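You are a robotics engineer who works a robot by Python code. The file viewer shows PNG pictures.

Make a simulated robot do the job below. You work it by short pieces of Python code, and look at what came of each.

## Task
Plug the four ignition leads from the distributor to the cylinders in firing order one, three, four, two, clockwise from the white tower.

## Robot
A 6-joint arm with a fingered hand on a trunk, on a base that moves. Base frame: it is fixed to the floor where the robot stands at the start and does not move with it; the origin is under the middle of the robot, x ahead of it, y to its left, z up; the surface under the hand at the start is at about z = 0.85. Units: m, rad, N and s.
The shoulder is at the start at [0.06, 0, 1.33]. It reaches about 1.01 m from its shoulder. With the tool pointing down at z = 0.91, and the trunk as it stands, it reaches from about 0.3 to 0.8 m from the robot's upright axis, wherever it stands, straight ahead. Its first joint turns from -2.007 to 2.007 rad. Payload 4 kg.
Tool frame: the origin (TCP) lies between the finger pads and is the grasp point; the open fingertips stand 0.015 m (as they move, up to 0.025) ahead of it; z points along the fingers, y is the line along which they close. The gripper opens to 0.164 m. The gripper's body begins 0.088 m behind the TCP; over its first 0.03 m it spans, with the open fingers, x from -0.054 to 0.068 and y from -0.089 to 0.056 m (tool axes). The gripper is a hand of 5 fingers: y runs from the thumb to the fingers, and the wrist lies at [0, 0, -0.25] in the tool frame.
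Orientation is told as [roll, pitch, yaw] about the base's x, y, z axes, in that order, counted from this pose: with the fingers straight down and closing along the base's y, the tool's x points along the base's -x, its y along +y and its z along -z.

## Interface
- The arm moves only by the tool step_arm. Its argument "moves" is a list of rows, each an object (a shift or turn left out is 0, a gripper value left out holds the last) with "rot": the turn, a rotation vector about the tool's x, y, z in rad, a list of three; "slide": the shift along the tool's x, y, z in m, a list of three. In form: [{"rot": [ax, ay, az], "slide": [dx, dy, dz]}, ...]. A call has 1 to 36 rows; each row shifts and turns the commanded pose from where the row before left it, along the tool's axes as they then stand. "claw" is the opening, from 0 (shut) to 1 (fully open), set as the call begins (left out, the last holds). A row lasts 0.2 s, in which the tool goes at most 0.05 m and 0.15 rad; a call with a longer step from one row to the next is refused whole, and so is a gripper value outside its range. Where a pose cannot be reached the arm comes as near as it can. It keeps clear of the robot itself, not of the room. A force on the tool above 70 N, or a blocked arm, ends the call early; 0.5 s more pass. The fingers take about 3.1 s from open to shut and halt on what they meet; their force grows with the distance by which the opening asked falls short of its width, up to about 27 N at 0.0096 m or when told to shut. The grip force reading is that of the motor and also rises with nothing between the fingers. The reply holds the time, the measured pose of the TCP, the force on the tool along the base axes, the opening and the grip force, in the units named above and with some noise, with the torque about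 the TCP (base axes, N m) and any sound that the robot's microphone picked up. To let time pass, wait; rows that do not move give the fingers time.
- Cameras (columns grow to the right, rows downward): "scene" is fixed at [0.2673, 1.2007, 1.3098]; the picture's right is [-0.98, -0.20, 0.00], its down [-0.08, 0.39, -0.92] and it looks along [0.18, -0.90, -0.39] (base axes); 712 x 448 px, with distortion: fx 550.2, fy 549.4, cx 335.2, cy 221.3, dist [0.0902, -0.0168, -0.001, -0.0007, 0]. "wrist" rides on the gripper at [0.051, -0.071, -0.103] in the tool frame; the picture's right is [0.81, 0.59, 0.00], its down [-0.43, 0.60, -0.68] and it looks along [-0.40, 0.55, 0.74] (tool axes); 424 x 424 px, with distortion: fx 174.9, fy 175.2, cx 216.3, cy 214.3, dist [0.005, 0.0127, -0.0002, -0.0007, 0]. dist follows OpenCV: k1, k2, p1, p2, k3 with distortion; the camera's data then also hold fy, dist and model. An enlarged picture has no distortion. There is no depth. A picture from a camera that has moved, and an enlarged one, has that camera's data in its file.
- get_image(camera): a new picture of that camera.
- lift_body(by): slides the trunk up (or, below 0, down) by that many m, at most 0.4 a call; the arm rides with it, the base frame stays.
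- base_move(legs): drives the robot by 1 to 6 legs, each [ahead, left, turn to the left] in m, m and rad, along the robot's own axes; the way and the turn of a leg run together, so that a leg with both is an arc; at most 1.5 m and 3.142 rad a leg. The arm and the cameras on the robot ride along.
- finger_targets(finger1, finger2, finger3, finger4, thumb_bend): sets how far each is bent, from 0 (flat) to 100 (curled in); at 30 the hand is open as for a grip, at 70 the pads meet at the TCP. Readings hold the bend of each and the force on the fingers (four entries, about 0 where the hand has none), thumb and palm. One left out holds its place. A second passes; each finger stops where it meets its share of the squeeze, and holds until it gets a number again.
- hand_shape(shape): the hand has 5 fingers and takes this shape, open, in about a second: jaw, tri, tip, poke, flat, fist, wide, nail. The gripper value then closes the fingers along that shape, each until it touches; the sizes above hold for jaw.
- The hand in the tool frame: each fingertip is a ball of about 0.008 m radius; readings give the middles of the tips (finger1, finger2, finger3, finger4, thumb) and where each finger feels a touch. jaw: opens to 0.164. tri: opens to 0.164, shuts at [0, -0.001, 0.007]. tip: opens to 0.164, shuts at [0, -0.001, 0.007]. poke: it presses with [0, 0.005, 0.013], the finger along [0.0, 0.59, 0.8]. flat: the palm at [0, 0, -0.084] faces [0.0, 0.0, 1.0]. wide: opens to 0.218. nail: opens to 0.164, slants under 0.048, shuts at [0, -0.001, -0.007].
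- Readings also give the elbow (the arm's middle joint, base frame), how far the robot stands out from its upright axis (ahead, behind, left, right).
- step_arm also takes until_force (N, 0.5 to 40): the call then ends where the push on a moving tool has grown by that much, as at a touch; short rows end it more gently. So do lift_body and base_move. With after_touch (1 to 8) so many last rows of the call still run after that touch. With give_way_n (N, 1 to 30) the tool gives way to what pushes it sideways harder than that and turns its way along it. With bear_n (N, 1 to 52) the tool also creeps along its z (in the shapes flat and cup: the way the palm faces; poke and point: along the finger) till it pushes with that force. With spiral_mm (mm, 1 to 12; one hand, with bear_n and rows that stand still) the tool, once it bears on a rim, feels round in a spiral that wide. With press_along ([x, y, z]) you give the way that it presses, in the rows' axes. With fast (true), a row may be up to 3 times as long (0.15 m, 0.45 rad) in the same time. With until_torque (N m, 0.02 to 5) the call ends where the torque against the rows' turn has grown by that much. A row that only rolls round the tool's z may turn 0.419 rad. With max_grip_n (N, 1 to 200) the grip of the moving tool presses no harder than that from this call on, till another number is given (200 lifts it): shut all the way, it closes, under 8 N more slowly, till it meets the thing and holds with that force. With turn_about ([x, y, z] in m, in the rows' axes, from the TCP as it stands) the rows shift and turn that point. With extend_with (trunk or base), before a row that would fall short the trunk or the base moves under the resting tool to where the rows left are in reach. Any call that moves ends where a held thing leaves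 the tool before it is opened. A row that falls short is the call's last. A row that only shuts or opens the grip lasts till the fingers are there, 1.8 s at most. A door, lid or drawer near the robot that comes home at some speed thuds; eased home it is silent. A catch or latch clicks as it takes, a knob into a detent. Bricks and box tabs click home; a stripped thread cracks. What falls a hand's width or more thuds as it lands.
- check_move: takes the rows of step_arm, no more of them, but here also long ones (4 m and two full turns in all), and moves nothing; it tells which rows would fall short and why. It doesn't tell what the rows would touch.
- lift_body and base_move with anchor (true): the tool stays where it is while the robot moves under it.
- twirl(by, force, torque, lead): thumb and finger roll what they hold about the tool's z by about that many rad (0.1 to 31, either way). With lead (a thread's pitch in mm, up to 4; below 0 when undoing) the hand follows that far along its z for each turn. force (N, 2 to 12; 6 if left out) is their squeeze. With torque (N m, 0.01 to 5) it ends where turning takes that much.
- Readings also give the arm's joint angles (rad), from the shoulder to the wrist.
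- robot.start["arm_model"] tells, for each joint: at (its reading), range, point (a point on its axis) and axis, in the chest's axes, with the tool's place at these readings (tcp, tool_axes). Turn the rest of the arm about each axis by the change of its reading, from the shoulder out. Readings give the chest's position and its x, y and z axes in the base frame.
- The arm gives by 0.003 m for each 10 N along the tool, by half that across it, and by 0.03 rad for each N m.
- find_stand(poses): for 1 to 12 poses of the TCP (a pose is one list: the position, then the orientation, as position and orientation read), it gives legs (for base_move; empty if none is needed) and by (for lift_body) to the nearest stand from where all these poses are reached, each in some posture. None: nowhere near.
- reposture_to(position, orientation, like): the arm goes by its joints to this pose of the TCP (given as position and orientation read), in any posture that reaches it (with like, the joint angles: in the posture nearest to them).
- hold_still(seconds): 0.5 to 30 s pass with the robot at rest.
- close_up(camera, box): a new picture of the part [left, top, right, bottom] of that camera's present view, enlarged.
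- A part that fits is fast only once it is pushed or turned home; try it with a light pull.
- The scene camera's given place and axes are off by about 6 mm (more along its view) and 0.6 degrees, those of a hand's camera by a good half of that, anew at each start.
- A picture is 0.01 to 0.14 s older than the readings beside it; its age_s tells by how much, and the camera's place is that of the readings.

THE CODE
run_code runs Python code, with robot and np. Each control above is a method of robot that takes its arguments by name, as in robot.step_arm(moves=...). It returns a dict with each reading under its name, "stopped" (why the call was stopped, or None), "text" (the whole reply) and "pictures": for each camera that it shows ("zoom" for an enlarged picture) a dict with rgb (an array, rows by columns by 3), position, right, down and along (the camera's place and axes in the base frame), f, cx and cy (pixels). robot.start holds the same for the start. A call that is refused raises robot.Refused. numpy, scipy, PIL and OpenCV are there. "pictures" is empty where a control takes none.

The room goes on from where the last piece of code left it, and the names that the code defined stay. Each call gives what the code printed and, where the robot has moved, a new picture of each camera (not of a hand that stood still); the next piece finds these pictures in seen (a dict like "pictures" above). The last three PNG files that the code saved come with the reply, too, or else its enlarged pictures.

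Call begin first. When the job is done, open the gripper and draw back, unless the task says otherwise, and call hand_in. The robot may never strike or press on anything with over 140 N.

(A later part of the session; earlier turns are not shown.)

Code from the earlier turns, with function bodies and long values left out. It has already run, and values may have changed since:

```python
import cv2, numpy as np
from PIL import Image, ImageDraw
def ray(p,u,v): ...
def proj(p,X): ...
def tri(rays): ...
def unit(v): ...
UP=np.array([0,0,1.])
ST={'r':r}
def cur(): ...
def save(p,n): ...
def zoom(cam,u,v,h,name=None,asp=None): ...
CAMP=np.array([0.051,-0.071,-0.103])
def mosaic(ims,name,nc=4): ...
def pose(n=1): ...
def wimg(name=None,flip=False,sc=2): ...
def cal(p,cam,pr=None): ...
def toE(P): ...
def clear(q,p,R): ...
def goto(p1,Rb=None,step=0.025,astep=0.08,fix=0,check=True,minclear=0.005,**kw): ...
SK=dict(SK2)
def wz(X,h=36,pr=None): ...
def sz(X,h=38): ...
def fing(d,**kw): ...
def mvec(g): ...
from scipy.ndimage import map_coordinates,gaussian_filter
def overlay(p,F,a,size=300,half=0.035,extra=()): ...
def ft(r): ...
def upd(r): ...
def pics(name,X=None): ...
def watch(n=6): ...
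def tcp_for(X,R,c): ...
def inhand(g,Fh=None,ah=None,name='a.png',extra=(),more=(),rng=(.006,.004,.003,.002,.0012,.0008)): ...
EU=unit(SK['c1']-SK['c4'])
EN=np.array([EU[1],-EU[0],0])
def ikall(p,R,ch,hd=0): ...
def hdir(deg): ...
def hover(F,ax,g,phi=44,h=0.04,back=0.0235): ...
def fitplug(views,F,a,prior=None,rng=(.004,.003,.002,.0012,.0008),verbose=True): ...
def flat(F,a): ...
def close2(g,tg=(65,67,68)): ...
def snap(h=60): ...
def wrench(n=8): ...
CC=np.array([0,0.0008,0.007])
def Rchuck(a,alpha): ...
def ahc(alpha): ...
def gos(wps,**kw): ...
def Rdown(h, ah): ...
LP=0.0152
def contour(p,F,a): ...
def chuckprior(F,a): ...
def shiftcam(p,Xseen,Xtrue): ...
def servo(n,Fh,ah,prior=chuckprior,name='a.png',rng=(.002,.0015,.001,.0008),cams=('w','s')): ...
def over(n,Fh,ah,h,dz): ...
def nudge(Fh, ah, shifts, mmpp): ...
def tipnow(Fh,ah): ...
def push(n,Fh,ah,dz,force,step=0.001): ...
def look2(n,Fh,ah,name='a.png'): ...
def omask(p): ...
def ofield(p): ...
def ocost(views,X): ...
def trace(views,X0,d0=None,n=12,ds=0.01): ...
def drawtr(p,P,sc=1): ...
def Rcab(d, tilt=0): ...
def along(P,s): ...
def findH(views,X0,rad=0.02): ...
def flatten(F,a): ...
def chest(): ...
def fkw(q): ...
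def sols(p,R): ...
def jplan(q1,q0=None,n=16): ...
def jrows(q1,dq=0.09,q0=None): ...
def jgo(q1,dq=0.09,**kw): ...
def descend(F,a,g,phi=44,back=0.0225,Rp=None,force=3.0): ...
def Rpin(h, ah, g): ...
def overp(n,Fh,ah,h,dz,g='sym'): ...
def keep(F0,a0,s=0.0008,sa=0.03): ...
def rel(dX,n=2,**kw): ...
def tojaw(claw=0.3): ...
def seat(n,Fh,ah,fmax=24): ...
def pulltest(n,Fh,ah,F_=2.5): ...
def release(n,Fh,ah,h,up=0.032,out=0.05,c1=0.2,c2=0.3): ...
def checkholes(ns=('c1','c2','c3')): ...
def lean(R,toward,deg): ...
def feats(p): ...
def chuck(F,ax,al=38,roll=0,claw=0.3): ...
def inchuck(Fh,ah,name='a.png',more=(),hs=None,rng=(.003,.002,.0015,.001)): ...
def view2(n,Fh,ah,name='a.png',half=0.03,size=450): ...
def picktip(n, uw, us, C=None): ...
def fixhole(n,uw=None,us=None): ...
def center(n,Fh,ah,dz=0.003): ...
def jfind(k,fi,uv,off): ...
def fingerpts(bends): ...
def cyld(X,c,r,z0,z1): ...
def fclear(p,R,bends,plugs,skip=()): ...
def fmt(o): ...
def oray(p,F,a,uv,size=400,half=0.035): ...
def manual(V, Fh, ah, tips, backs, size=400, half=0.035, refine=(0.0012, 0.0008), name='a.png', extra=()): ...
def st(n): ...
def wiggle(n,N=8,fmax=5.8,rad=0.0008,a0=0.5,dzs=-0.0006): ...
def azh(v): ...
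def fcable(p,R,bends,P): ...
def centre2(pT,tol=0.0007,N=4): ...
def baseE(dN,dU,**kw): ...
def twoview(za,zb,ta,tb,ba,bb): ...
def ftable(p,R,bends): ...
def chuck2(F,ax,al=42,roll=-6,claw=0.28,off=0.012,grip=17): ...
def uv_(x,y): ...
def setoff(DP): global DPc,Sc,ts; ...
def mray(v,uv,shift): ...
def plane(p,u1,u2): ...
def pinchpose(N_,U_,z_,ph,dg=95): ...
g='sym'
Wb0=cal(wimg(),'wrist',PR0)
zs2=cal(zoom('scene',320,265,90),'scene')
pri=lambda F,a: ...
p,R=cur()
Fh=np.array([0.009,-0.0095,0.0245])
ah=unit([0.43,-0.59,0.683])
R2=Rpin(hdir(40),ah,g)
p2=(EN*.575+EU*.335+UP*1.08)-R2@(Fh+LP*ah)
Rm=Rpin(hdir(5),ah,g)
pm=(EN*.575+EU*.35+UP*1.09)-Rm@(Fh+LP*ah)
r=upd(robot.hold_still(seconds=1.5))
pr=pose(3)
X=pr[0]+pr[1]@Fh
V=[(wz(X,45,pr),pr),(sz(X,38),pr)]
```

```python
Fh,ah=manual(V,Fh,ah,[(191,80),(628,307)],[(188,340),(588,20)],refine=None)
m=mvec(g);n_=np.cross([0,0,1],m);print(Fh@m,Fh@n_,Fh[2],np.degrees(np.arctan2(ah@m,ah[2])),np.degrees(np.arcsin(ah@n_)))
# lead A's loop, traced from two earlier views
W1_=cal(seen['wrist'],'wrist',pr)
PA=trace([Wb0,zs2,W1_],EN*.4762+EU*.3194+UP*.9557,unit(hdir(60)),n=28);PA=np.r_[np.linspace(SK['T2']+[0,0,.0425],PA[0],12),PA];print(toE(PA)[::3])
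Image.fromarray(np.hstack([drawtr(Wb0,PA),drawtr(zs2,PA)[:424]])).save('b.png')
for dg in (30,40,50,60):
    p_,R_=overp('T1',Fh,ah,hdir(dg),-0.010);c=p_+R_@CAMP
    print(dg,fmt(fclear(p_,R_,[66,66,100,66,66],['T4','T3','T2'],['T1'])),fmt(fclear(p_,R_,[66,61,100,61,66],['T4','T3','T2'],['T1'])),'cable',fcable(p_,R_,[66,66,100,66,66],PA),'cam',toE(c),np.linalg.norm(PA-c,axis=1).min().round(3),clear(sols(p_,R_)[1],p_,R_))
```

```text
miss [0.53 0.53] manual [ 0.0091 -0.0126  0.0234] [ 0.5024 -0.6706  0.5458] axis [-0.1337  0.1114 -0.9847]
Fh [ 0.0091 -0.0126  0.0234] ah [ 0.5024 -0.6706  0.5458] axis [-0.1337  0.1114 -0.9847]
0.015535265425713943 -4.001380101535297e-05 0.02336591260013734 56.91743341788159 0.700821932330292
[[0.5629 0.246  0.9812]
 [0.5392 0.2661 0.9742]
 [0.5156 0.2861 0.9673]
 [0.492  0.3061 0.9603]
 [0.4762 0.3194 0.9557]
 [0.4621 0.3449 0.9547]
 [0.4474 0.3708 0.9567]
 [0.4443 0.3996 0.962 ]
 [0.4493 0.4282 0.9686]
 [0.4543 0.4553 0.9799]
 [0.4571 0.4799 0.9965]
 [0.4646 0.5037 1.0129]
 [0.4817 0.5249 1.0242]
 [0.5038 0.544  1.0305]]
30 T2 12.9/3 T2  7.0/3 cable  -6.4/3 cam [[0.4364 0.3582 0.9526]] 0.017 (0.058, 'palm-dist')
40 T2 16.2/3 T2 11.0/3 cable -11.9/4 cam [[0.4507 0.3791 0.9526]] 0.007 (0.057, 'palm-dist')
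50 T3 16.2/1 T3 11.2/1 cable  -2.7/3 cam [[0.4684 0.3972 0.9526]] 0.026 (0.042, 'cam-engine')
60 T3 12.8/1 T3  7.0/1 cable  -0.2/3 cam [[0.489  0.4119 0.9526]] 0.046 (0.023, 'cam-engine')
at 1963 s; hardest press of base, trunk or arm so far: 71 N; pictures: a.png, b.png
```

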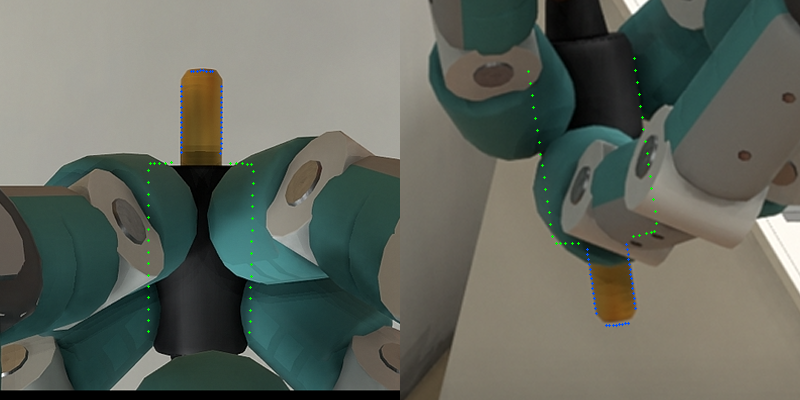

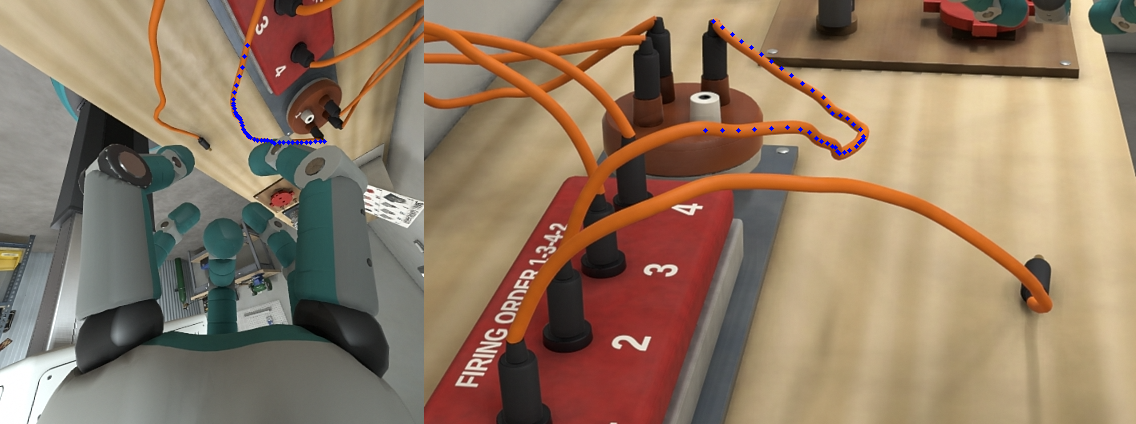

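```python
h=hdir(46)
pA,RA=overp('T1',Fh,ah,h,0.085);pB_,_=overp('T1',Fh,ah,h,0.02)
gos([(pA,RA),(pB_,RA)],step=0.006,astep=0.03,until_force=4);r=goto(pB_,RA,fix=1);ft(r);print(r['ft_force'])
view2('T1',Fh,ah,half=0.045)
```

```text
[0.5245 0.3469 1.0646] [-0.2043  0.9632  0.      2.1492  0.9194 -0.9751 -0.672 ] {'margin': 0.35, 'err': 0.0, 'jump': 0.02, 'wmin': 0.71, 'clear': (0.117, 'cam-engine')}
[0.5245 0.3469 0.9996] [-0.2042  1.1549  0.      2.0234  0.8857 -1.016  -0.6103] {'margin': 0.4, 'err': 0.0, 'jump': 0.01, 'wmin': 0.98, 'clear': (0.065, 'cam-engine')}
fingers F 6.4 bend [66.0, 66.0, 100.0, 66.0, 66.0] ff [0.0, 5.9, 0.0, 6.1, 0.1, 0.0] tips [[16.6, -5.1, 6.7], [8.6, 11.3, 9.4], [13.1, -16.4, -47.2], [-13.5, -5.2, 8.2], [0.1, -15.7, 7.6]]
[-0.4, -0.4, -0.1]
w hole 0.98 [ 0.5 -0.4  0. ]
  mark [224.  73.]
  mark [225. 205.]
s hole 0.97 [-0.3  0.2  0. ]
  mark [231. 352.]
  mark [226. 243.]
tip-hole [ 0.1  0.4 20.5]
at 1972 s; hardest press of base, trunk or arm so far: 71 N; pictures: scene, wrist, a.png
```

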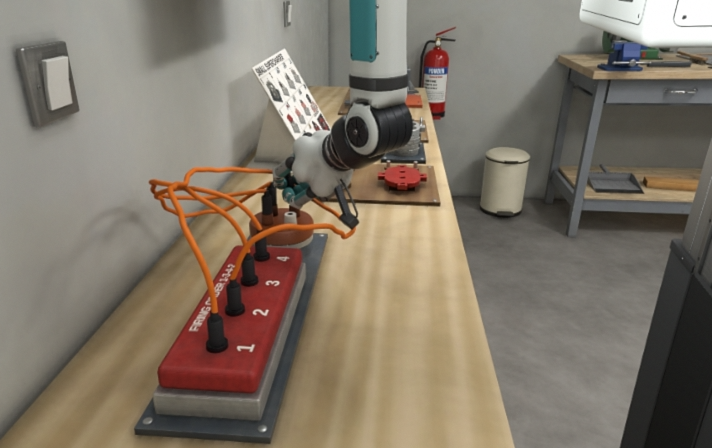

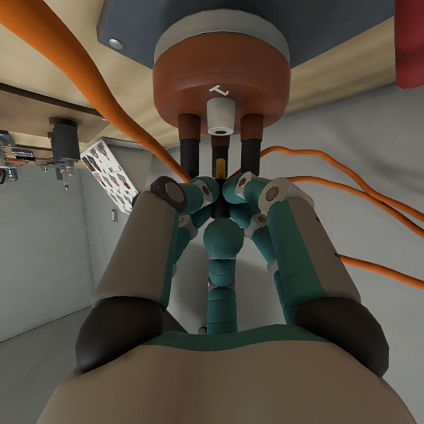

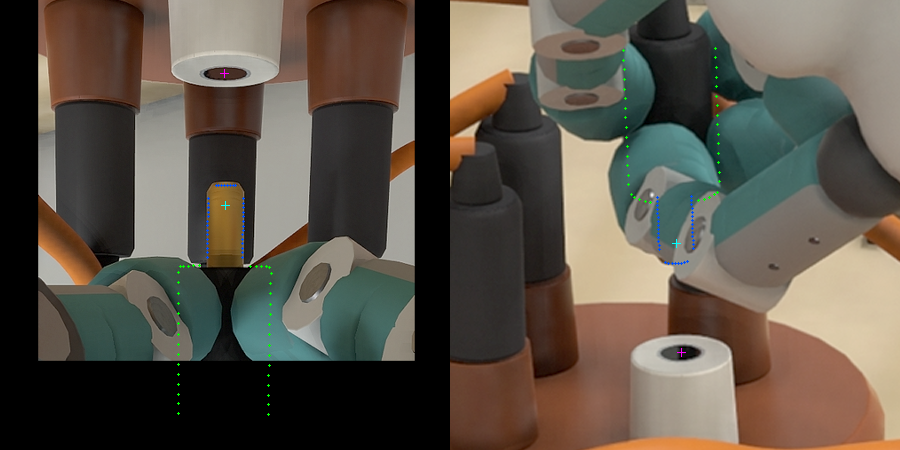

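```python
V,pr,size=ST['v2'];p_,A=V[0]
p_=wz(0.5*(pr[0]+pr[1]@Fh+SK['T1']),45,pr)
fe=p_['rgb'].astype(float).mean(2);obs=[]
for n in ('T2','T3'):
    for dz in (0.008,0.016,0.024):
        C=SK[n]+[0,0,dz];side=unit(np.cross(UP,C-p_['position']));s=np.arange(-0.013,0.013,0.00005)
        uv=proj(p_,C+s[:,None]*side);v=map_coordinates(fe,[uv[:,1],uv[:,0]],order=1,mode='nearest');gr=np.convolve(v,np.r_[np.ones(6),0,-np.ones(6)],'same')
        L=s[(s>-0.0115)&(s<-0.006)][np.argmin(gr[(s>-0.0115)&(s<-0.006)])];Rr_=s[(s<0.0115)&(s>0.006)][np.argmax(gr[(s<0.0115)&(s>0.006)])]
        print(n,dz,round(L*1000,2),round(Rr_*1000,2),'mid',round((L+Rr_)*500,2),side[:2].round(2));obs.append((side[:2],(L+Rr_)/2))
A_=np.array([o[0] for o in obs]);b_=np.array([o[1] for o in obs]);d=np.linalg.lstsq(A_,b_,rcond=None)[0];print('towers appear shifted by',d*1000,'along h',d@h[:2]*1000)
save(p_,'a.png')
```

```text
T2 0.008 -9.3 8.7 mid -0.3 [0.75 0.66]
T2 0.016 -9.4 8.6 mid -0.4 [0.75 0.66]
T2 0.024 -8.0 8.45 mid 0.22 [0.75 0.66]
T3 0.008 -9.0 9.05 mid 0.02 [0.5  0.87]
T3 0.016 -9.05 9.0 mid -0.03 [0.5  0.87]
T3 0.024 -9.15 8.9 mid -0.13 [0.5  0.87]
towers appear shifted by [-0.3404  0.1466] along h 0.3540314600249946
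at 1972 s; hardest press of base, trunk or arm so far: 71 N; pictures: a.png
```

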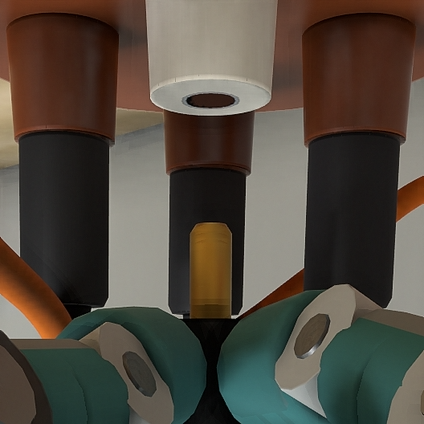

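```python
p,R=cur();Fh=Fh+R.T@(-h*0.001)
pB_,_=overp('T1',Fh,ah,h,0.004);r=goto(pB_,RA,step=0.003,until_force=3,check=False)
center('T1',Fh,ah,0.003);ft(ST['r']);print(ST['r']['ft_force'])
view2('T1',Fh,ah,half=0.045)
```

```text
e [-0.2 -0.4  0.6]
fingers F 5.9 bend [66.0, 66.0, 100.0, 66.0, 66.0] ff [0.0, 6.0, 0.0, 6.0, 0.0, 0.0] tips [[16.6, -5.1, 6.7], [8.6, 11.3, 9.4], [13.1, -16.4, -47.2], [-13.5, -5.2, 8.2], [0.1, -15.7, 7.6]]
[0.1, -0.1, 0.2]
w hole 0.93 [ 3.  -1.7  0. ]
  mark [228. 167.]
  mark [225. 205.]
s hole 0.62 [1.1 1.6 0. ]
  mark [225. 276.]
  mark [226. 243.]
tip-hole [-0.2 -0.4  3.6]
at 1977 s; hardest press of base, trunk or arm so far: 71 N; pictures: scene, wrist, a.png
```

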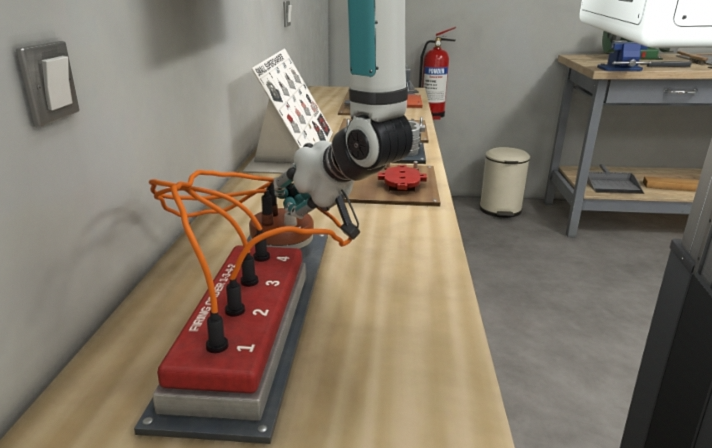

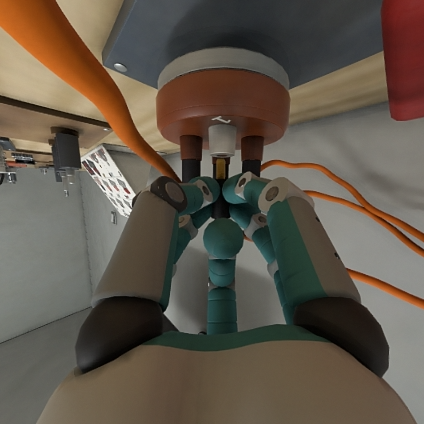

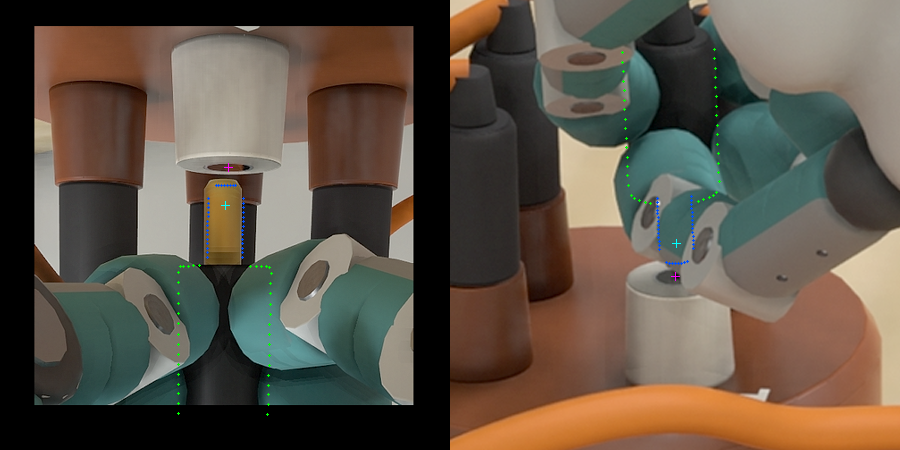

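```python
p,R=cur();side=unit([.63,.77,0]);e=tipnow(Fh,ah)-SK['T1'];Fh=Fh+R.T@(side*(-0.001-e@side))
center('T1',Fh,ah,0.002)
r=push('T1',Fh,ah,-0.007,3)
view2('T1',Fh,ah,half=0.04)
```

```text
e [-0.6 -0.8  1.6]
e [ 1.3 -1.1 -1. ]
e [-0.1  0.5  1.9]
tip-hole mm [ 0.1  2.1 -3. ] F [-0.47, -0.66, 0.56] ff [0.0, 5.9, 0.0, 6.3, 0.0, 0.1]
w hole 0.55 [-2.1  3.   0. ]
  mark [219. 210.]
  mark [225. 202.]
s hole 0.48 [0.8 3.  0. ]
  mark [226. 235.]
  mark [226. 245.]
tip-hole [-0.5  1.7 -4.6]
at 1985 s; hardest press of base, trunk or arm so far: 71 N; pictures: scene, wrist, a.png
```

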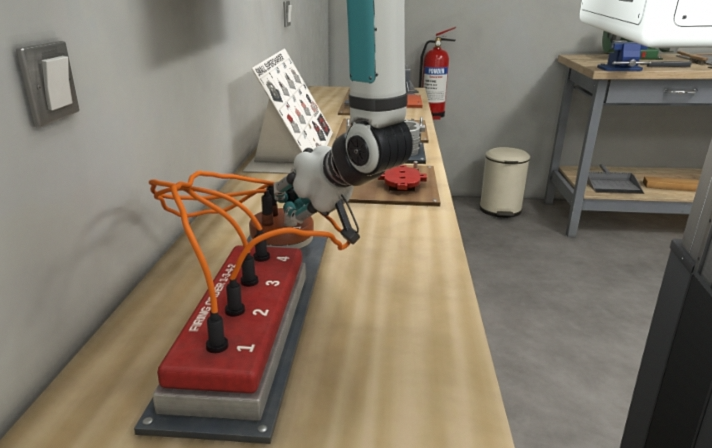

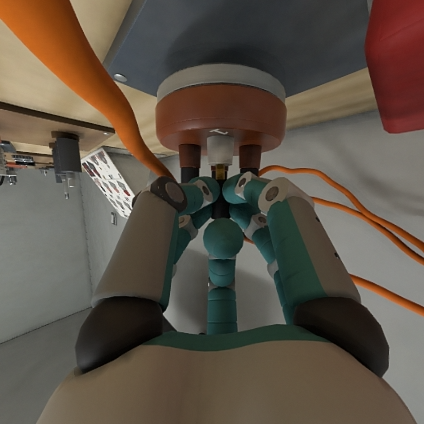

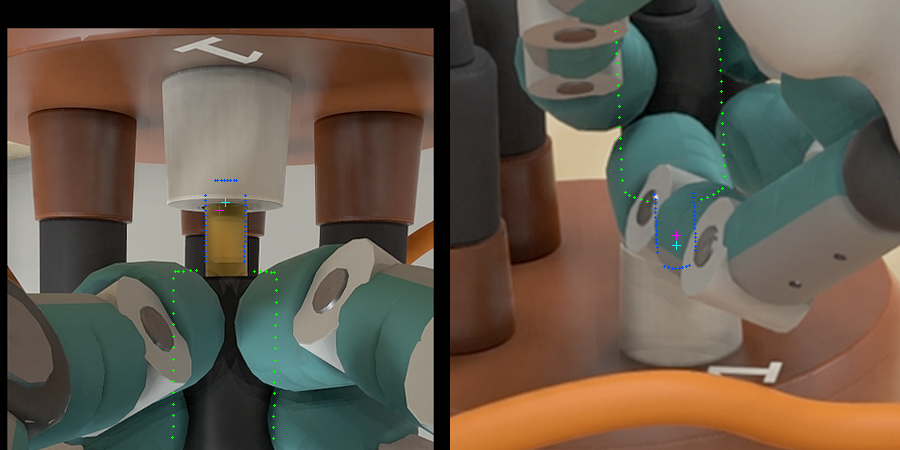

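```python
p,R=pose(2);e=tipnow(Fh,ah)-SK['T1'];Fh=Fh+R.T@(np.array([0.0,0.0006,-0.0038])-e)
ok=wiggle('T1',10,fmax=4.5,rad=0.0006,dzs=-0.0006,a0=3.5)
view2('T1',Fh,ah,half=0.04)
```

```text
[ 0.   0.6 -3.8] [-0.27, 0.01, 1.19] [0.0, 6.0, 0.0, 6.3, 0.0, 0.1] [66.0, 66.0, 100.0, 65.0, 66.0]
[ 0.   0.6 -3.8] [0.14, -0.13, 1.03] [0.0, 6.2, 0.0, 6.3, 0.0, 0.0] [66.0, 66.0, 100.0, 65.0, 66.0]
[-1.2 -0.2 -3.9] [-0.26, -0.15, 1.28] [0.0, 6.3, 0.0, 6.3, 0.1, 0.0] [66.0, 66.0, 100.0, 65.0, 66.0]
[-1.1 -2.4 -4.9] [-0.08, 0.19, 2.42] [0.0, 6.4, 0.0, 6.3, 0.0, 0.1] [66.0, 66.0, 100.0, 65.0, 66.0]
[-0.   0.9 -4.1] [-0.7, -0.16, 2.32] [0.0, 2.8, 0.1, 2.8, 0.6, 0.1] [66.0, 67.0, 100.0, 65.0, 66.0]
pinch weak
w hole 0.54 [ 3.  -1.7  0. ]
  mark [221. 208.]
  mark [225. 202.]
s hole 0.49 [ 0.1 -0.2  0. ]
  mark [227. 238.]
  mark [226. 245.]
tip-hole [ 0.1  0.8 -4.3]
at 1992 s; hardest press of base, trunk or arm so far: 71 N; pictures: scene, wrist, a.png
```

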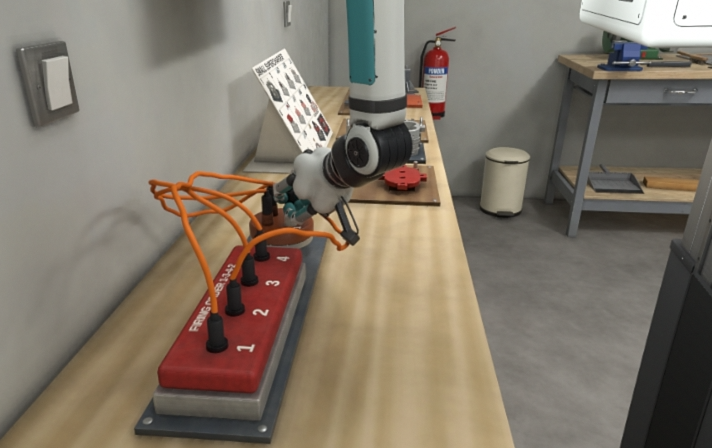

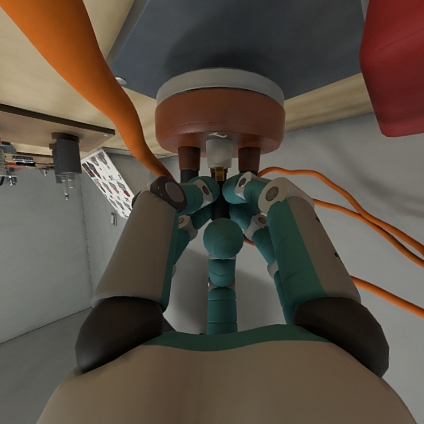

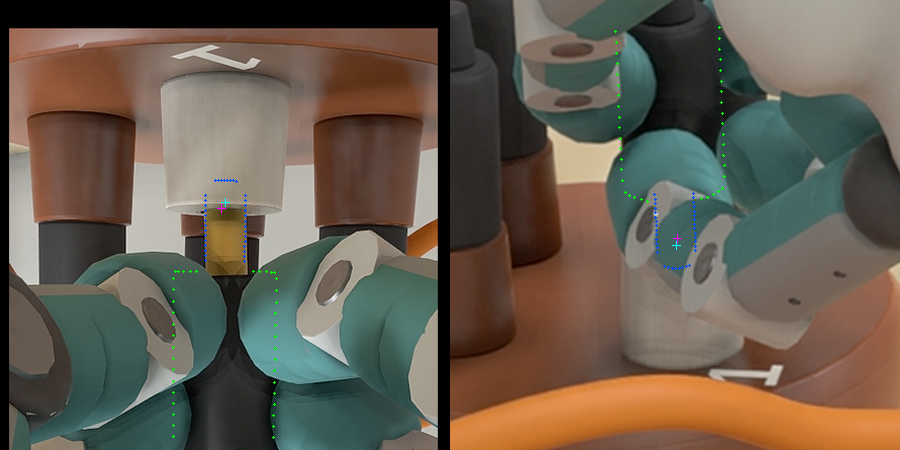

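```python
r=upd(robot.hold_still(seconds=0.5));ft(r);print(r['touch'],r['mean force'])
r=fing({1:68,3:68});ft(r);e,f=st('T1');print(ST['r']['touch'])
pr=pose(3);X=pr[0]+pr[1]@Fh;V=[(wz(X,50,pr),pr),(sz(X+[0,0,.01],38),pr)]
mosaic([overlay(v[0],X,pr[1]@ah,500,0.05,extra=[SK['T1'],SK['T1']+[0,0,.0532]]) for v in V],'a.png',2)
```

```text
fingers F 6.7 bend [66.0, 66.0, 100.0, 66.0, 66.0] ff [0.0, 6.5, 0.0, 6.9, 0.0, 0.0] tips [[16.6, -5.1, 6.7], [7.7, 12.1, 8.3], [13.1, -16.4, -47.2], [-15.3, -3.7, 9.5], [-0.1, -15.9, 6.7]]
[None, [0.0034, 0.0086, 0.0085], None, [-0.0104, -0.0012, 0.0086], None] [-0.24, -0.3, 0.54]
fingers F 6.5 bend [66.0, 67.0, 100.0, 66.0, 66.0] ff [0.0, 6.2, 0.0, 6.5, 0.5, 0.1] tips [[16.6, -5.1, 6.7], [8.6, 11.2, 7.0], [13.1, -16.4, -47.2], [-13.6, -5.6, 7.0], [-0.3, -17.6, 7.0]]
[-0.   0.7 -4.2] [-0.31, -0.58, 1.49] [0.0, 6.2, 0.0, 6.6, 0.4, 0.1] [66.0, 67.0, 100.0, 66.0, 66.0]
[None, [0.0043, 0.0069, 0.0068], None, [-0.0093, -0.0031, 0.0078], [0.0017, -0.0111, 0.0106]]
at 1995 s; hardest press of base, trunk or arm so far: 71 N; pictures: scene, wrist, a.png
```

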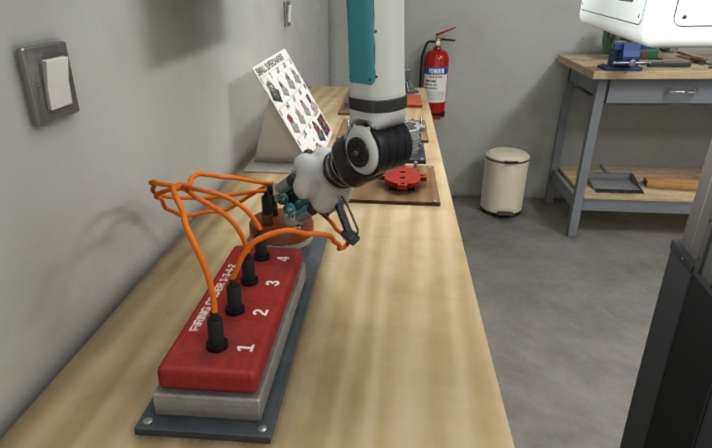

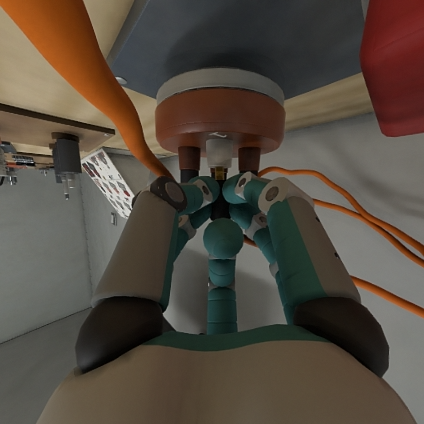

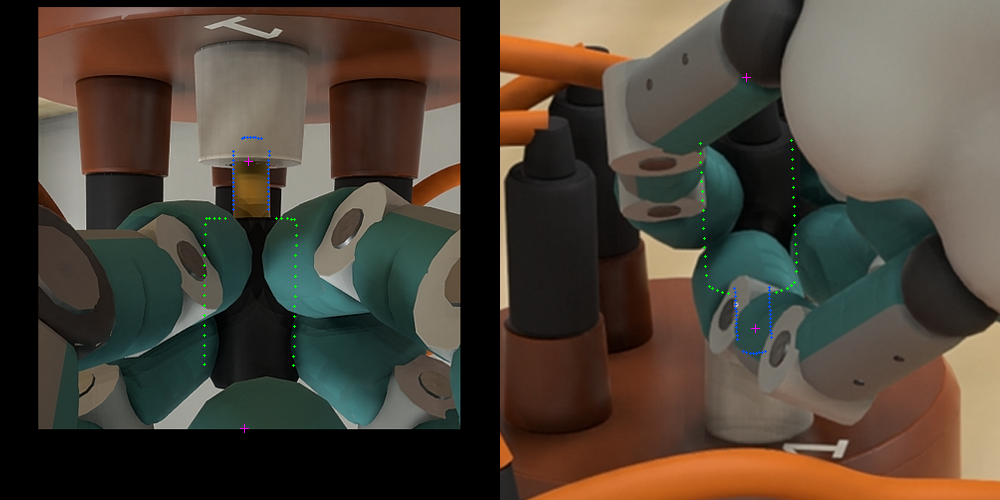

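```python
p,R=pose(2);e=tipnow(Fh,ah)-SK['T1'];Fh=Fh+R.T@(np.array([0.0004,0.0024,-0.0045])-e)
def wiggle2(n,N=8,fmax=4.5,rad=0.0005,a0=0.5,dzs=-0.0005,zmin=-0.0105):
    e,f=st(n)
    for k in range(N):
        an=k*np.pi/3+a0;tgt=rad*np.array([np.cos(an),np.sin(an)])
        dz=dzs if f[2]<fmax else 0.0001
        rel([(tgt[0]-e[0])*0.45+f[0]*0.0003,(tgt[1]-e[1])*0.45+f[1]*0.0003,dz],1);e,f=st(n)
        ff=ST['r']['finger forces']
        if min(ff[1],ff[3])<3.5: upd(robot.hold_still(seconds=1.5));e,f=st(n)
        if e[2]<zmin: break
wiggle2('T1',9)
pr=pose(3);X=pr[0]+pr[1]@Fh;V=[(wz(X,50,pr),pr),(sz(X+[0,0,.01],38),pr)]
mosaic([overlay(v[0],X,pr[1]@ah,500,0.05,extra=[SK['T1'],SK['T1']+[0,0,.035],SK['T1']+[0,0,.05]]) for v in V],'a.png',2)
```

```text
[ 0.4  2.4 -4.5] [0.04, -0.3, 1.83] [0.0, 6.3, 0.1, 6.5, 0.5, 0.0] [66.0, 67.0, 100.0, 66.0, 66.0]
[ 0.6  1.2 -5.8] [-0.15, 0.55, 1.47] [0.0, 7.2, 0.0, 7.1, 0.0, 0.0] [66.0, 66.0, 100.0, 66.0, 66.0]
[ 0.8  1.1 -5.8] [-0.13, 0.22, 2.57] [0.0, 6.8, 0.1, 6.8, 0.0, 0.0] [66.0, 66.0, 100.0, 66.0, 66.0]
[ 0.8  1.1 -5.8] [-0.21, 0.14, 2.38] [0.0, 6.8, 0.0, 6.9, 0.0, 0.0] [66.0, 66.0, 100.0, 66.0, 66.0]
[-0.4 -0.7 -6.8] [0.03, 0.61, 3.32] [0.1, 7.5, 0.0, 7.1, 0.0, 0.0] [66.0, 66.0, 100.0, 66.0, 66.0]
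[-0.4 -0.7 -6.8] [-0.07, 0.38, 3.46] [0.0, 7.4, 0.0, 7.1, 0.1, 0.0] [66.0, 66.0, 100.0, 66.0, 66.0]
[ 0.1 -0.5 -7.2] [-0.14, 0.3, 3.81] [0.1, 7.4, 0.0, 7.4, 0.1, 0.1] [66.0, 66.0, 100.0, 66.0, 66.0]
[ 1.  -0.4 -7.3] [-0.52, 0.58, 4.29] [0.0, 7.5, 0.0, 7.7, 0.1, 0.0] [66.0, 66.0, 100.0, 66.0, 66.0]
[-0.1  1.2 -8.3] [-0.45, 0.22, 4.5] [0.0, 7.6, 0.0, 7.8, 0.0, 0.1] [66.0, 66.0, 100.0, 66.0, 66.0]
[-0.1  1.2 -8.3] [-0.18, 0.23, 5.2] [0.0, 7.7, 0.0, 7.7, 0.0, 0.0] [66.0, 66.0, 100.0, 66.0, 66.0]
at 2006 s; hardest press of base, trunk or arm so far: 71 N; pictures: scene, wrist, a.png
```

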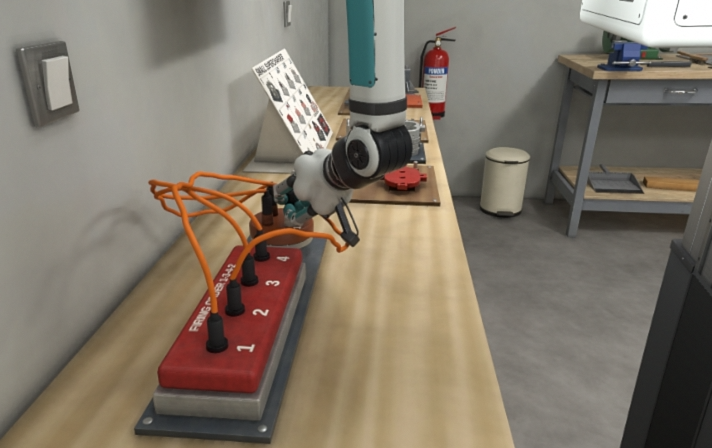

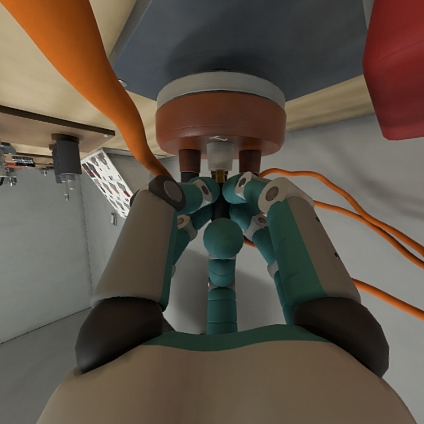

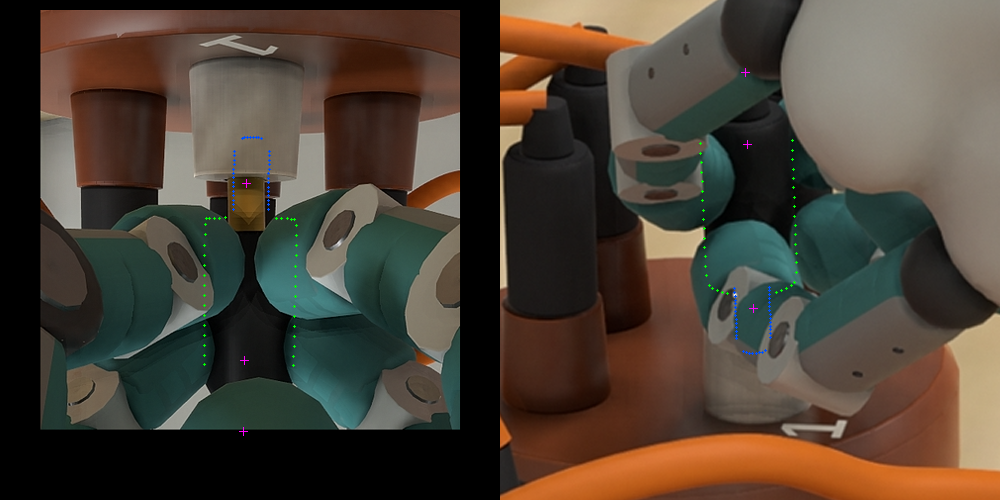

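```python
p,R=pose(2);e=tipnow(Fh,ah)-SK['T1'];Fh=Fh+R.T@(np.array([0.0,0.0,-0.0051])-e)
def vis():
    pr=pose(3);X=pr[0]+pr[1]@Fh;V=[(wz(X,50,pr),pr),(sz(X+[0,0,.01],38),pr)]
    mosaic([overlay(v[0],X,pr[1]@ah,500,0.05,extra=[SK['T1'],SK['T1']+[0,0,.035],SK['T1']+[0,0,.05]]) for v in V],'a.png',2)
e,f=st('T1')
for k,tg in enumerate((h*0.0015,side*0.0012,-h*0.0012,-side*0.0012,h*0.0015,0*h)):
    rel([(tg[0]-e[0])*0.7,(tg[1]-e[1])*0.7,-0.0004 if f[2]<5.2 else 0.0],1);e,f=st('T1')
ft(ST['r']);vis()
```

```text
[ 0.   0.  -5.1] [-0.03, 0.06, 4.73] [0.1, 7.6, 0.0, 7.7, 0.0, 0.0] [66.0, 66.0, 100.0, 66.0, 66.0]
[-1.   0.8 -5.5] [-0.21, 0.39, 2.8] [0.1, 7.4, 0.1, 7.1, 0.1, 0.0] [66.0, 66.0, 100.0, 66.0, 66.0]
[-0.5  1.  -6. ] [-0.17, 0.1, 2.92] [0.0, 6.9, 0.0, 7.2, 0.1, 0.0] [66.0, 66.0, 100.0, 66.0, 66.0]
[ 0.9  0.4 -6.2] [-0.03, 0.71, 2.7] [0.1, 7.0, 0.0, 7.0, 0.1, 0.0] [66.0, 66.0, 100.0, 66.0, 66.0]
[-0.1 -0.7 -6.7] [-0.05, 0.45, 3.47] [0.0, 7.2, 0.1, 7.0, 0.1, 0.1] [66.0, 66.0, 100.0, 66.0, 66.0]
[ 0.9  0.3 -6.6] [0.1, -0.15, 2.61] [0.0, 7.2, 0.0, 6.9, 0.0, 0.1] [66.0, 66.0, 100.0, 66.0, 66.0]
[-1.3  1.3 -7.7] [0.14, 0.0, 2.94] [0.0, 7.4, 0.0, 6.8, 0.0, 0.0] [66.0, 66.0, 100.0, 66.0, 66.0]
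fingers F 7.0 bend [66.0, 66.0, 100.0, 66.0, 66.0] ff [0.0, 7.4, 0.0, 6.8, 0.0, 0.0] tips [[16.6, -5.1, 6.7], [8.3, 12.4, 8.1], [13.1, -16.4, -47.2], [-13.5, -3.6, 7.9], [-0.7, -15.7, 5.5]]
at 2016 s; hardest press of base, trunk or arm so far: 71 N; pictures: scene, wrist, a.png
```

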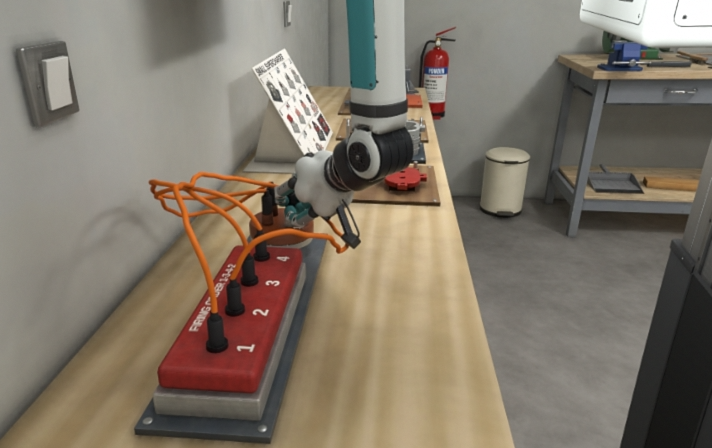

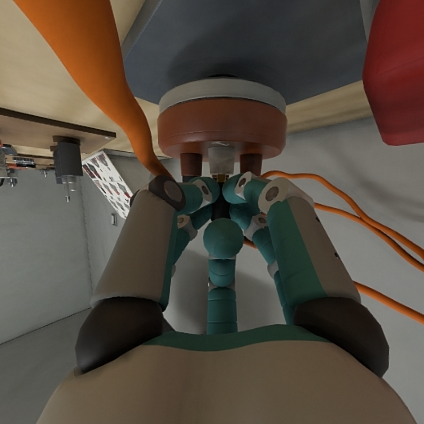

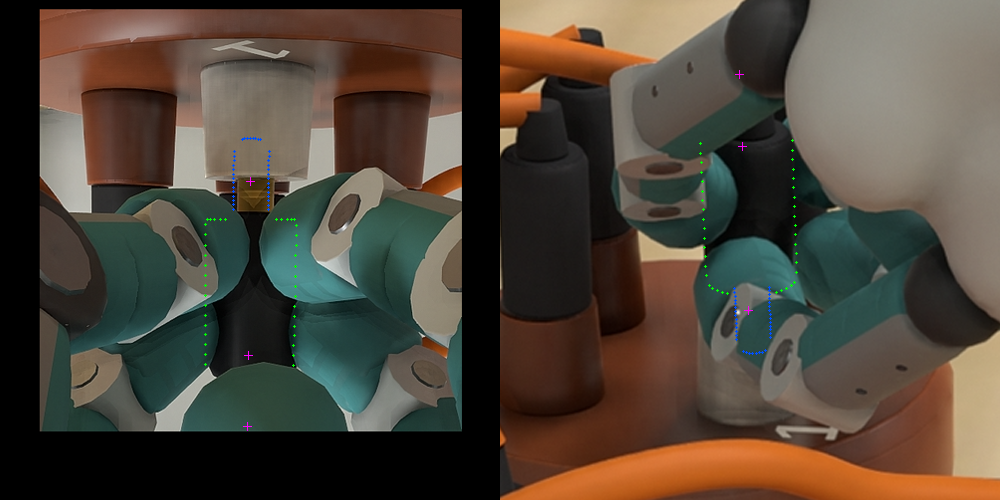

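```python
for k in range(4):
    if f[2]>5 or e[2]<-0.0092 or max(ST['r']['finger forces'][0],ST['r']['finger forces'][4])>1.5: break
    rel([(-0.0003-e[0])*0.4,(0.0003-e[1])*0.4,-0.0007],1);e,f=st('T1')
vis();im0=np.array(Image.open('a.png'))
rel([0,0,.0008],1)
r=fing({1:62,3:62});ft(r);e,f=st('T1')
p,R=cur()
r=goto(p+[0,0,.006]+h*0.012,R,step=0.003,check=False,until_force=4)
r=goto(p+[0,0,.04]+h*0.035,R,step=0.004,check=False,until_force=4);ft(r);print(r['ft_force'])
r=goto(p+[0,0,.10]+h*0.05,R,step=0.006,until_force=4);print(r['ft_force'])
pr=pose(2);a_=wz(SK['T1']+[0,0,.025],60,pr);b_=sz(SK['T1']+[0,0,.02],50)
Image.fromarray(np.hstack([a_['rgb'],b_['rgb'][:424,60:-60]])).save('b.png')
```

```text
[-0.9  1.1 -8.2] [0.27, 0.33, 4.03] [0.0, 7.5, 0.1, 7.2, 0.0, 0.0] [66.0, 66.0, 100.0, 66.0, 66.0]
[ 0.4 -1.7 -9.2] [-0.2, 0.34, 4.84] [0.1, 7.7, 0.0, 7.6, 0.1, 0.0] [66.0, 66.0, 100.0, 66.0, 66.0]
fingers F 0.1 bend [66.0, 62.0, 100.0, 63.0, 66.0] ff [0.7, 0.0, 0.0, 0.0, 0.1, 0.0] tips [[16.6, -5.1, 6.7], [10.9, 18.0, 8.8], [13.1, -16.4, -47.2], [-21.7, -6.3, 8.5], [-0.3, -16.9, 5.4]]
[-0.4 -0.4 -7.7] [0.34, 0.98, -0.05] [0.8, 0.0, 0.1, 0.0, 0.1, 0.0] [66.0, 63.0, 100.0, 63.0, 66.0]
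fingers F 0.1 bend [66.0, 62.0, 100.0, 62.0, 66.0] ff [0.0, 0.0, 0.0, 0.0, 0.1, 0.0] tips [[16.2, -4.3, 6.9], [13.8, 19.8, 6.8], [13.1, -16.4, -47.2], [-23.7, -7.6, 7.4], [-0.3, -16.9, 5.4]]
[-0.8, 0.0, 0.3]
[0.1, 0.0, -0.6]
at 2029 s; hardest press of base, trunk or arm so far: 71 N; pictures: scene, wrist, a.png, b.png
```

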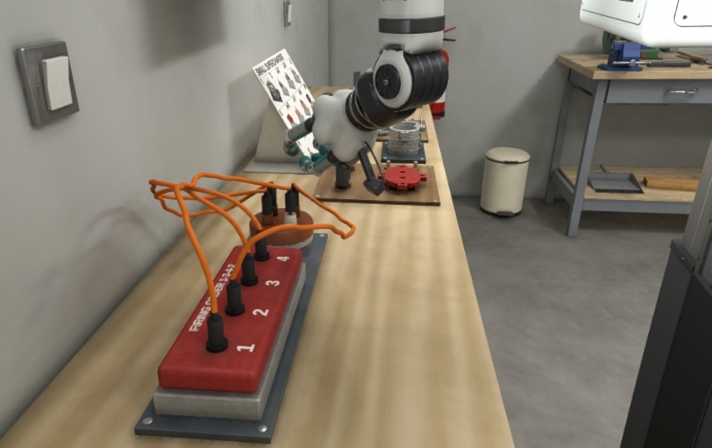

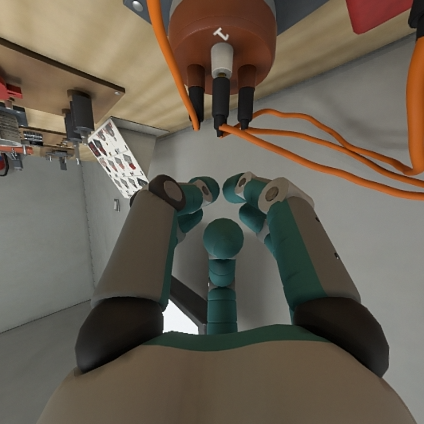

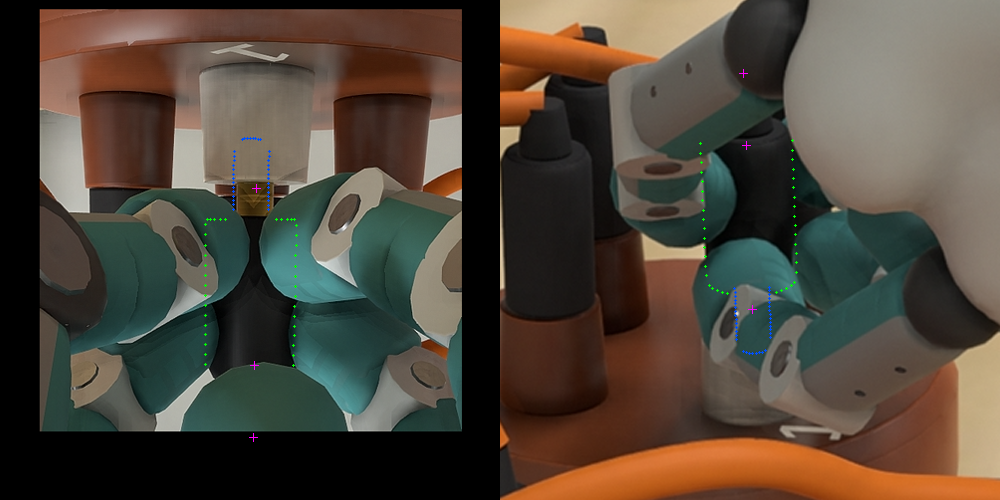

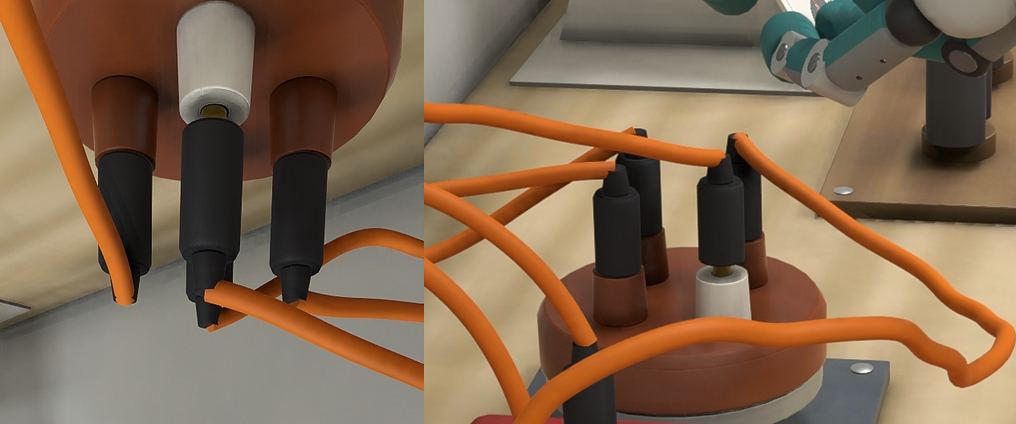

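```python
Wb=cal(wimg(),'wrist',pr);zs2=cal(zoom('scene',250,200,50),'scene')
X1,e1_=tri([ray(a_,424-1,370),ray(b_,(424+60)-424+0,118)]) if False else (None,None)
PD=trace([a_,b_],SK['T1']+[0,0,.0485],unit(hdir(150)+0.2*UP),n=8,ds=0.008);print(toE(PD),azh(PD[-1]-PD[0]))
Image.fromarray(np.hstack([drawtr(a_,PD),drawtr(b_,PD)[:424]])).save('a.png')
PLUG=['T4','T3','T2']
for al in (10,18,26,34):
    a_2=ahc(al);F_=CC+0.020*a_2;print(al)
    for dg in (-3,3,9,15,21,45,69,75,81,87,93):
        p,R=over('T1',F_,a_2,hdir(dg),-0.009);p2,_=over('T1',F_,a_2,hdir(dg),-0.0155)
        print('  ',dg,[fmt(fclear(p,R,[b]*5,PLUG,['T1'])) for b in (61,66)],fmt(fclear(p2,R,[67]*5,PLUG,['T1'])),'D',[fcable(p+[0,0,dz],R,[61]*5,PD) for dz in (.022,0)],fcable(p,R,[66]*5,PD),'A',fcable(p,R,[61]*5,PA))
```

```text
[[0.5628 0.287  0.9871]
 [0.5684 0.2927 0.9876]
 [0.5728 0.2989 0.99  ]
 [0.5765 0.3052 0.9932]
 [0.5809 0.3108 0.997 ]
 [0.5852 0.3163 1.0008]
 [0.5903 0.3218 1.0037]
 [0.5953 0.3273 1.0066]
 [0.6004 0.3328 1.0095]] 129.364809095949
10
   -3 ['T2 -4.9/3', 'T2 -1.4/3'] T2 -3.8/3 D [' -5.8/1', ' -6.6/1']  -7.7/1 A  -5.4/3
   3 ['T2 -1.1/3', 'T2  1.2/3'] T2 -0.4/3 D [' -2.7/1', ' -2.2/1']  -4.0/1 A  -5.0/3
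   9 ['T2  2.7/3', 'T2  4.1/3'] T2  3.1/3 D [' -0.5/1', '  2.4/1']  -0.4/1 A  -5.7/3
   15 ['T3  1.0/1', 'T3  3.6/1'] T3  2.5/1 D ['  1.9/1', '  6.9/1']   2.7/1 A  -4.6/3
   21 ['T3 -1.7/1', 'T3  0.6/1'] T3  0.4/1 D ['  3.7/1', ' 10.9/1']   5.6/1 A  -6.0/3
   45 ['T2 -8.6/2', 'T2 -4.6/2'] T2 -4.5/2 D [' -2.3/0', '  6.3/0']   3.6/0 A -10.3/3
   69 ['T2 -1.7/2', 'T2  0.6/2'] T2  0.4/2 D [' -6.1/0', '-11.1/0'] -10.9/0 A  -9.2/2
   75 ['T2  0.9/2', 'T2  3.6/2'] T2  2.5/2 D [' -1.7/0', ' -5.0/0']  -6.0/0 A  -8.8/2
   81 ['T3  2.7/0', 'T3  4.2/0'] T3  3.1/0 D ['  2.0/0', '  1.2/0']  -0.7/0 A -12.0/2
   87 ['T3 -1.1/0', 'T3  1.3/0'] T3 -0.4/0 D ['  3.9/0', '  7.1/0']   4.6/0 A  -8.9/2
   93 ['T3 -4.9/0', 'T3 -1.4/0'] T3 -3.8/0 D ['  5.3/0', ' 12.9/0']   8.7/4 A  -7.7/2
18
   -3 ['T2 -4.3/3', 'T2 -1.6/3'] T2 -2.5/3 D [' -6.3/1', ' -9.0/1'] -10.3/1 A  -7.3/4
   3 ['T2 -0.4/3', 'T2  1.6/3'] T2  1.1/3 D [' -3.8/1', ' -5.4/1']  -7.7/1 A  -4.2/4
   9 ['T2  3.2/3', 'T2  4.8/3'] T2  4.7/3 D [' -1.4/1', ' -1.6/1']  -4.6/1 A  -4.0/3
   15 ['T3  3.2/1', 'T3  7.0/1'] T3  5.9/1 D ['  1.0/1', '  2.2/1']  -1.5/1 A  -3.0/3
   21 ['T3  1.1/1', 'T3  4.3/1'] T3  4.1/1 D ['  3.3/1', '  6.1/1']   1.6/1 A  -4.9/3
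   45 ['T2 -6.4/2', 'T2 -1.4/2'] T2 -1.6/2 D [' -0.8/0', ' 11.5/0']   7.5/1 A  -9.0/3
   69 ['T2  1.1/2', 'T2  4.3/2'] T2  4.0/2 D [' -9.6/0', ' -9.4/0']  -9.6/0 A  -5.8/2
   75 ['T2  3.2/2', 'T2  6.9/2'] T2  5.9/2 D [' -4.4/0', ' -9.6/0'] -11.4/0 A  -7.9/2
   81 ['T3  3.2/0', 'T3  4.8/0'] T3  4.7/0 D ['  0.9/0', ' -4.7/0']  -6.8/0 A  -8.4/2
   87 ['T3 -0.4/0', 'T3  1.6/0'] T3  1.1/0 D ['  4.4/0', '  1.2/0']  -1.0/0 A  -6.7/2
   93 ['T3 -4.3/0', 'T3 -1.6/0'] T3 -2.5/0 D ['  5.7/0', '  7.2/0']   4.9/0 A  -6.8/2
26
   -3 ['T2 -3.7/3', 'T2 -1.3/3'] T2 -1.3/3 D [' -6.3/1', '-11.0/1'] -10.0/1 A  -9.9/4
   3 ['T2 -0.1/3', 'T2  2.2/3'] T2  2.4/3 D [' -4.2/1', ' -8.4/1']  -9.5/1 A  -8.6/4
   9 ['T2  3.4/3', 'T2  5.6/3'] T2  5.9/3 D [' -1.9/1', ' -5.0/1']  -7.2/1 A  -4.2/4
   15 ['T3  5.2/1', 'T2  7.2/2'] T2  6.0/2 D ['  0.3/1', ' -1.7/1']  -4.7/1 A  -2.1/3
   21 ['T3  3.4/1', 'T2  5.2/2'] T2  4.1/2 D ['  2.6/1', '  1.9/1']  -2.0/1 A  -3.7/3
   45 ['T2 -2.9/2', 'T2  2.3/2'] T2  1.3/2 D ['  0.0/0', ' 11.3/1']   4.7/1 A  -7.4/3
   69 ['T2  3.3/2', 'T3  5.3/1'] T3  4.2/1 D [' -9.9/0', ' -3.3/0']  -4.3/0 A  -5.6/3
   75 ['T2  5.1/2', 'T3  7.3/1'] T3  6.2/1 D [' -8.3/0', ' -7.1/0'] -10.0/0 A  -5.9/2
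   81 ['T3  3.4/0', 'T3  5.6/0'] T3  5.9/0 D [' -2.7/0', ' -6.3/0'] -10.8/0 A  -5.6/2
   87 ['T3 -0.1/0', 'T3  2.1/0'] T3  2.4/0 D ['  3.2/0', ' -3.0/0']  -6.9/0 A  -4.0/2
   93 ['T3 -3.7/0', 'T3 -1.3/0'] T3 -1.3/0 D ['  6.2/0', '  2.2/0']  -1.2/0 A  -4.6/2
34
   -3 ['T2 -3.5/3', 'T2 -0.7/3'] T2 -0.3/3 D [' -5.3/1', '-10.6/1'] -10.2/1 A  -8.3/4
   3 ['T2  0.0/3', 'T2  2.9/3'] T2  3.4/3 D [' -3.8/1', '-10.4/1'] -11.8/1 A  -9.3/4
   9 ['T2  3.3/3', 'T2  6.2/3'] T2  6.7/3 D [' -2.0/1', ' -8.0/1'] -10.6/1 A  -9.2/4
   15 ['T2  6.2/3', 'T2  7.5/2'] T2  5.6/2 D ['  0.1/1', ' -5.0/1']  -8.4/1 A  -5.2/4
   21 ['T2  4.2/2', 'T2  6.3/2'] T2  4.4/2 D ['  2.2/1', ' -1.9/1']  -6.0/1 A  -2.1/3
   45 ['T2  0.5/2', 'T2  5.9/2'] T2  4.6/2 D ['  0.8/0', '  8.0/1']   1.4/1 A  -6.2/3
   69 ['T3  4.3/1', 'T3  6.4/1'] T3  4.5/1 D [' -7.0/0', '  3.9/0']   2.6/0 A  -6.6/3
   75 ['T3  6.2/0', 'T3  7.6/1'] T3  5.7/1 D [' -9.9/0', '  0.0/0']  -2.2/0 A  -3.3/2
   81 ['T3  3.3/0', 'T3  6.2/0'] T3  6.7/0 D [' -6.0/0', ' -2.4/0']  -5.9/0 A  -2.8/2
   87 ['T3  0.0/0', 'T3  2.9/0'] T3  3.3/0 D [' -0.1/0', ' -2.1/0']  -6.8/0 A  -1.8/2
   93 ['T3 -3.5/0', 'T3 -0.8/0'] T3 -0.3/0 D ['  6.1/0', '  0.9/0']  -3.2/0 A  -2.4/2
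at 2029 s; hardest press of base, trunk or arm so far: 71 N; pictures: a.png
```

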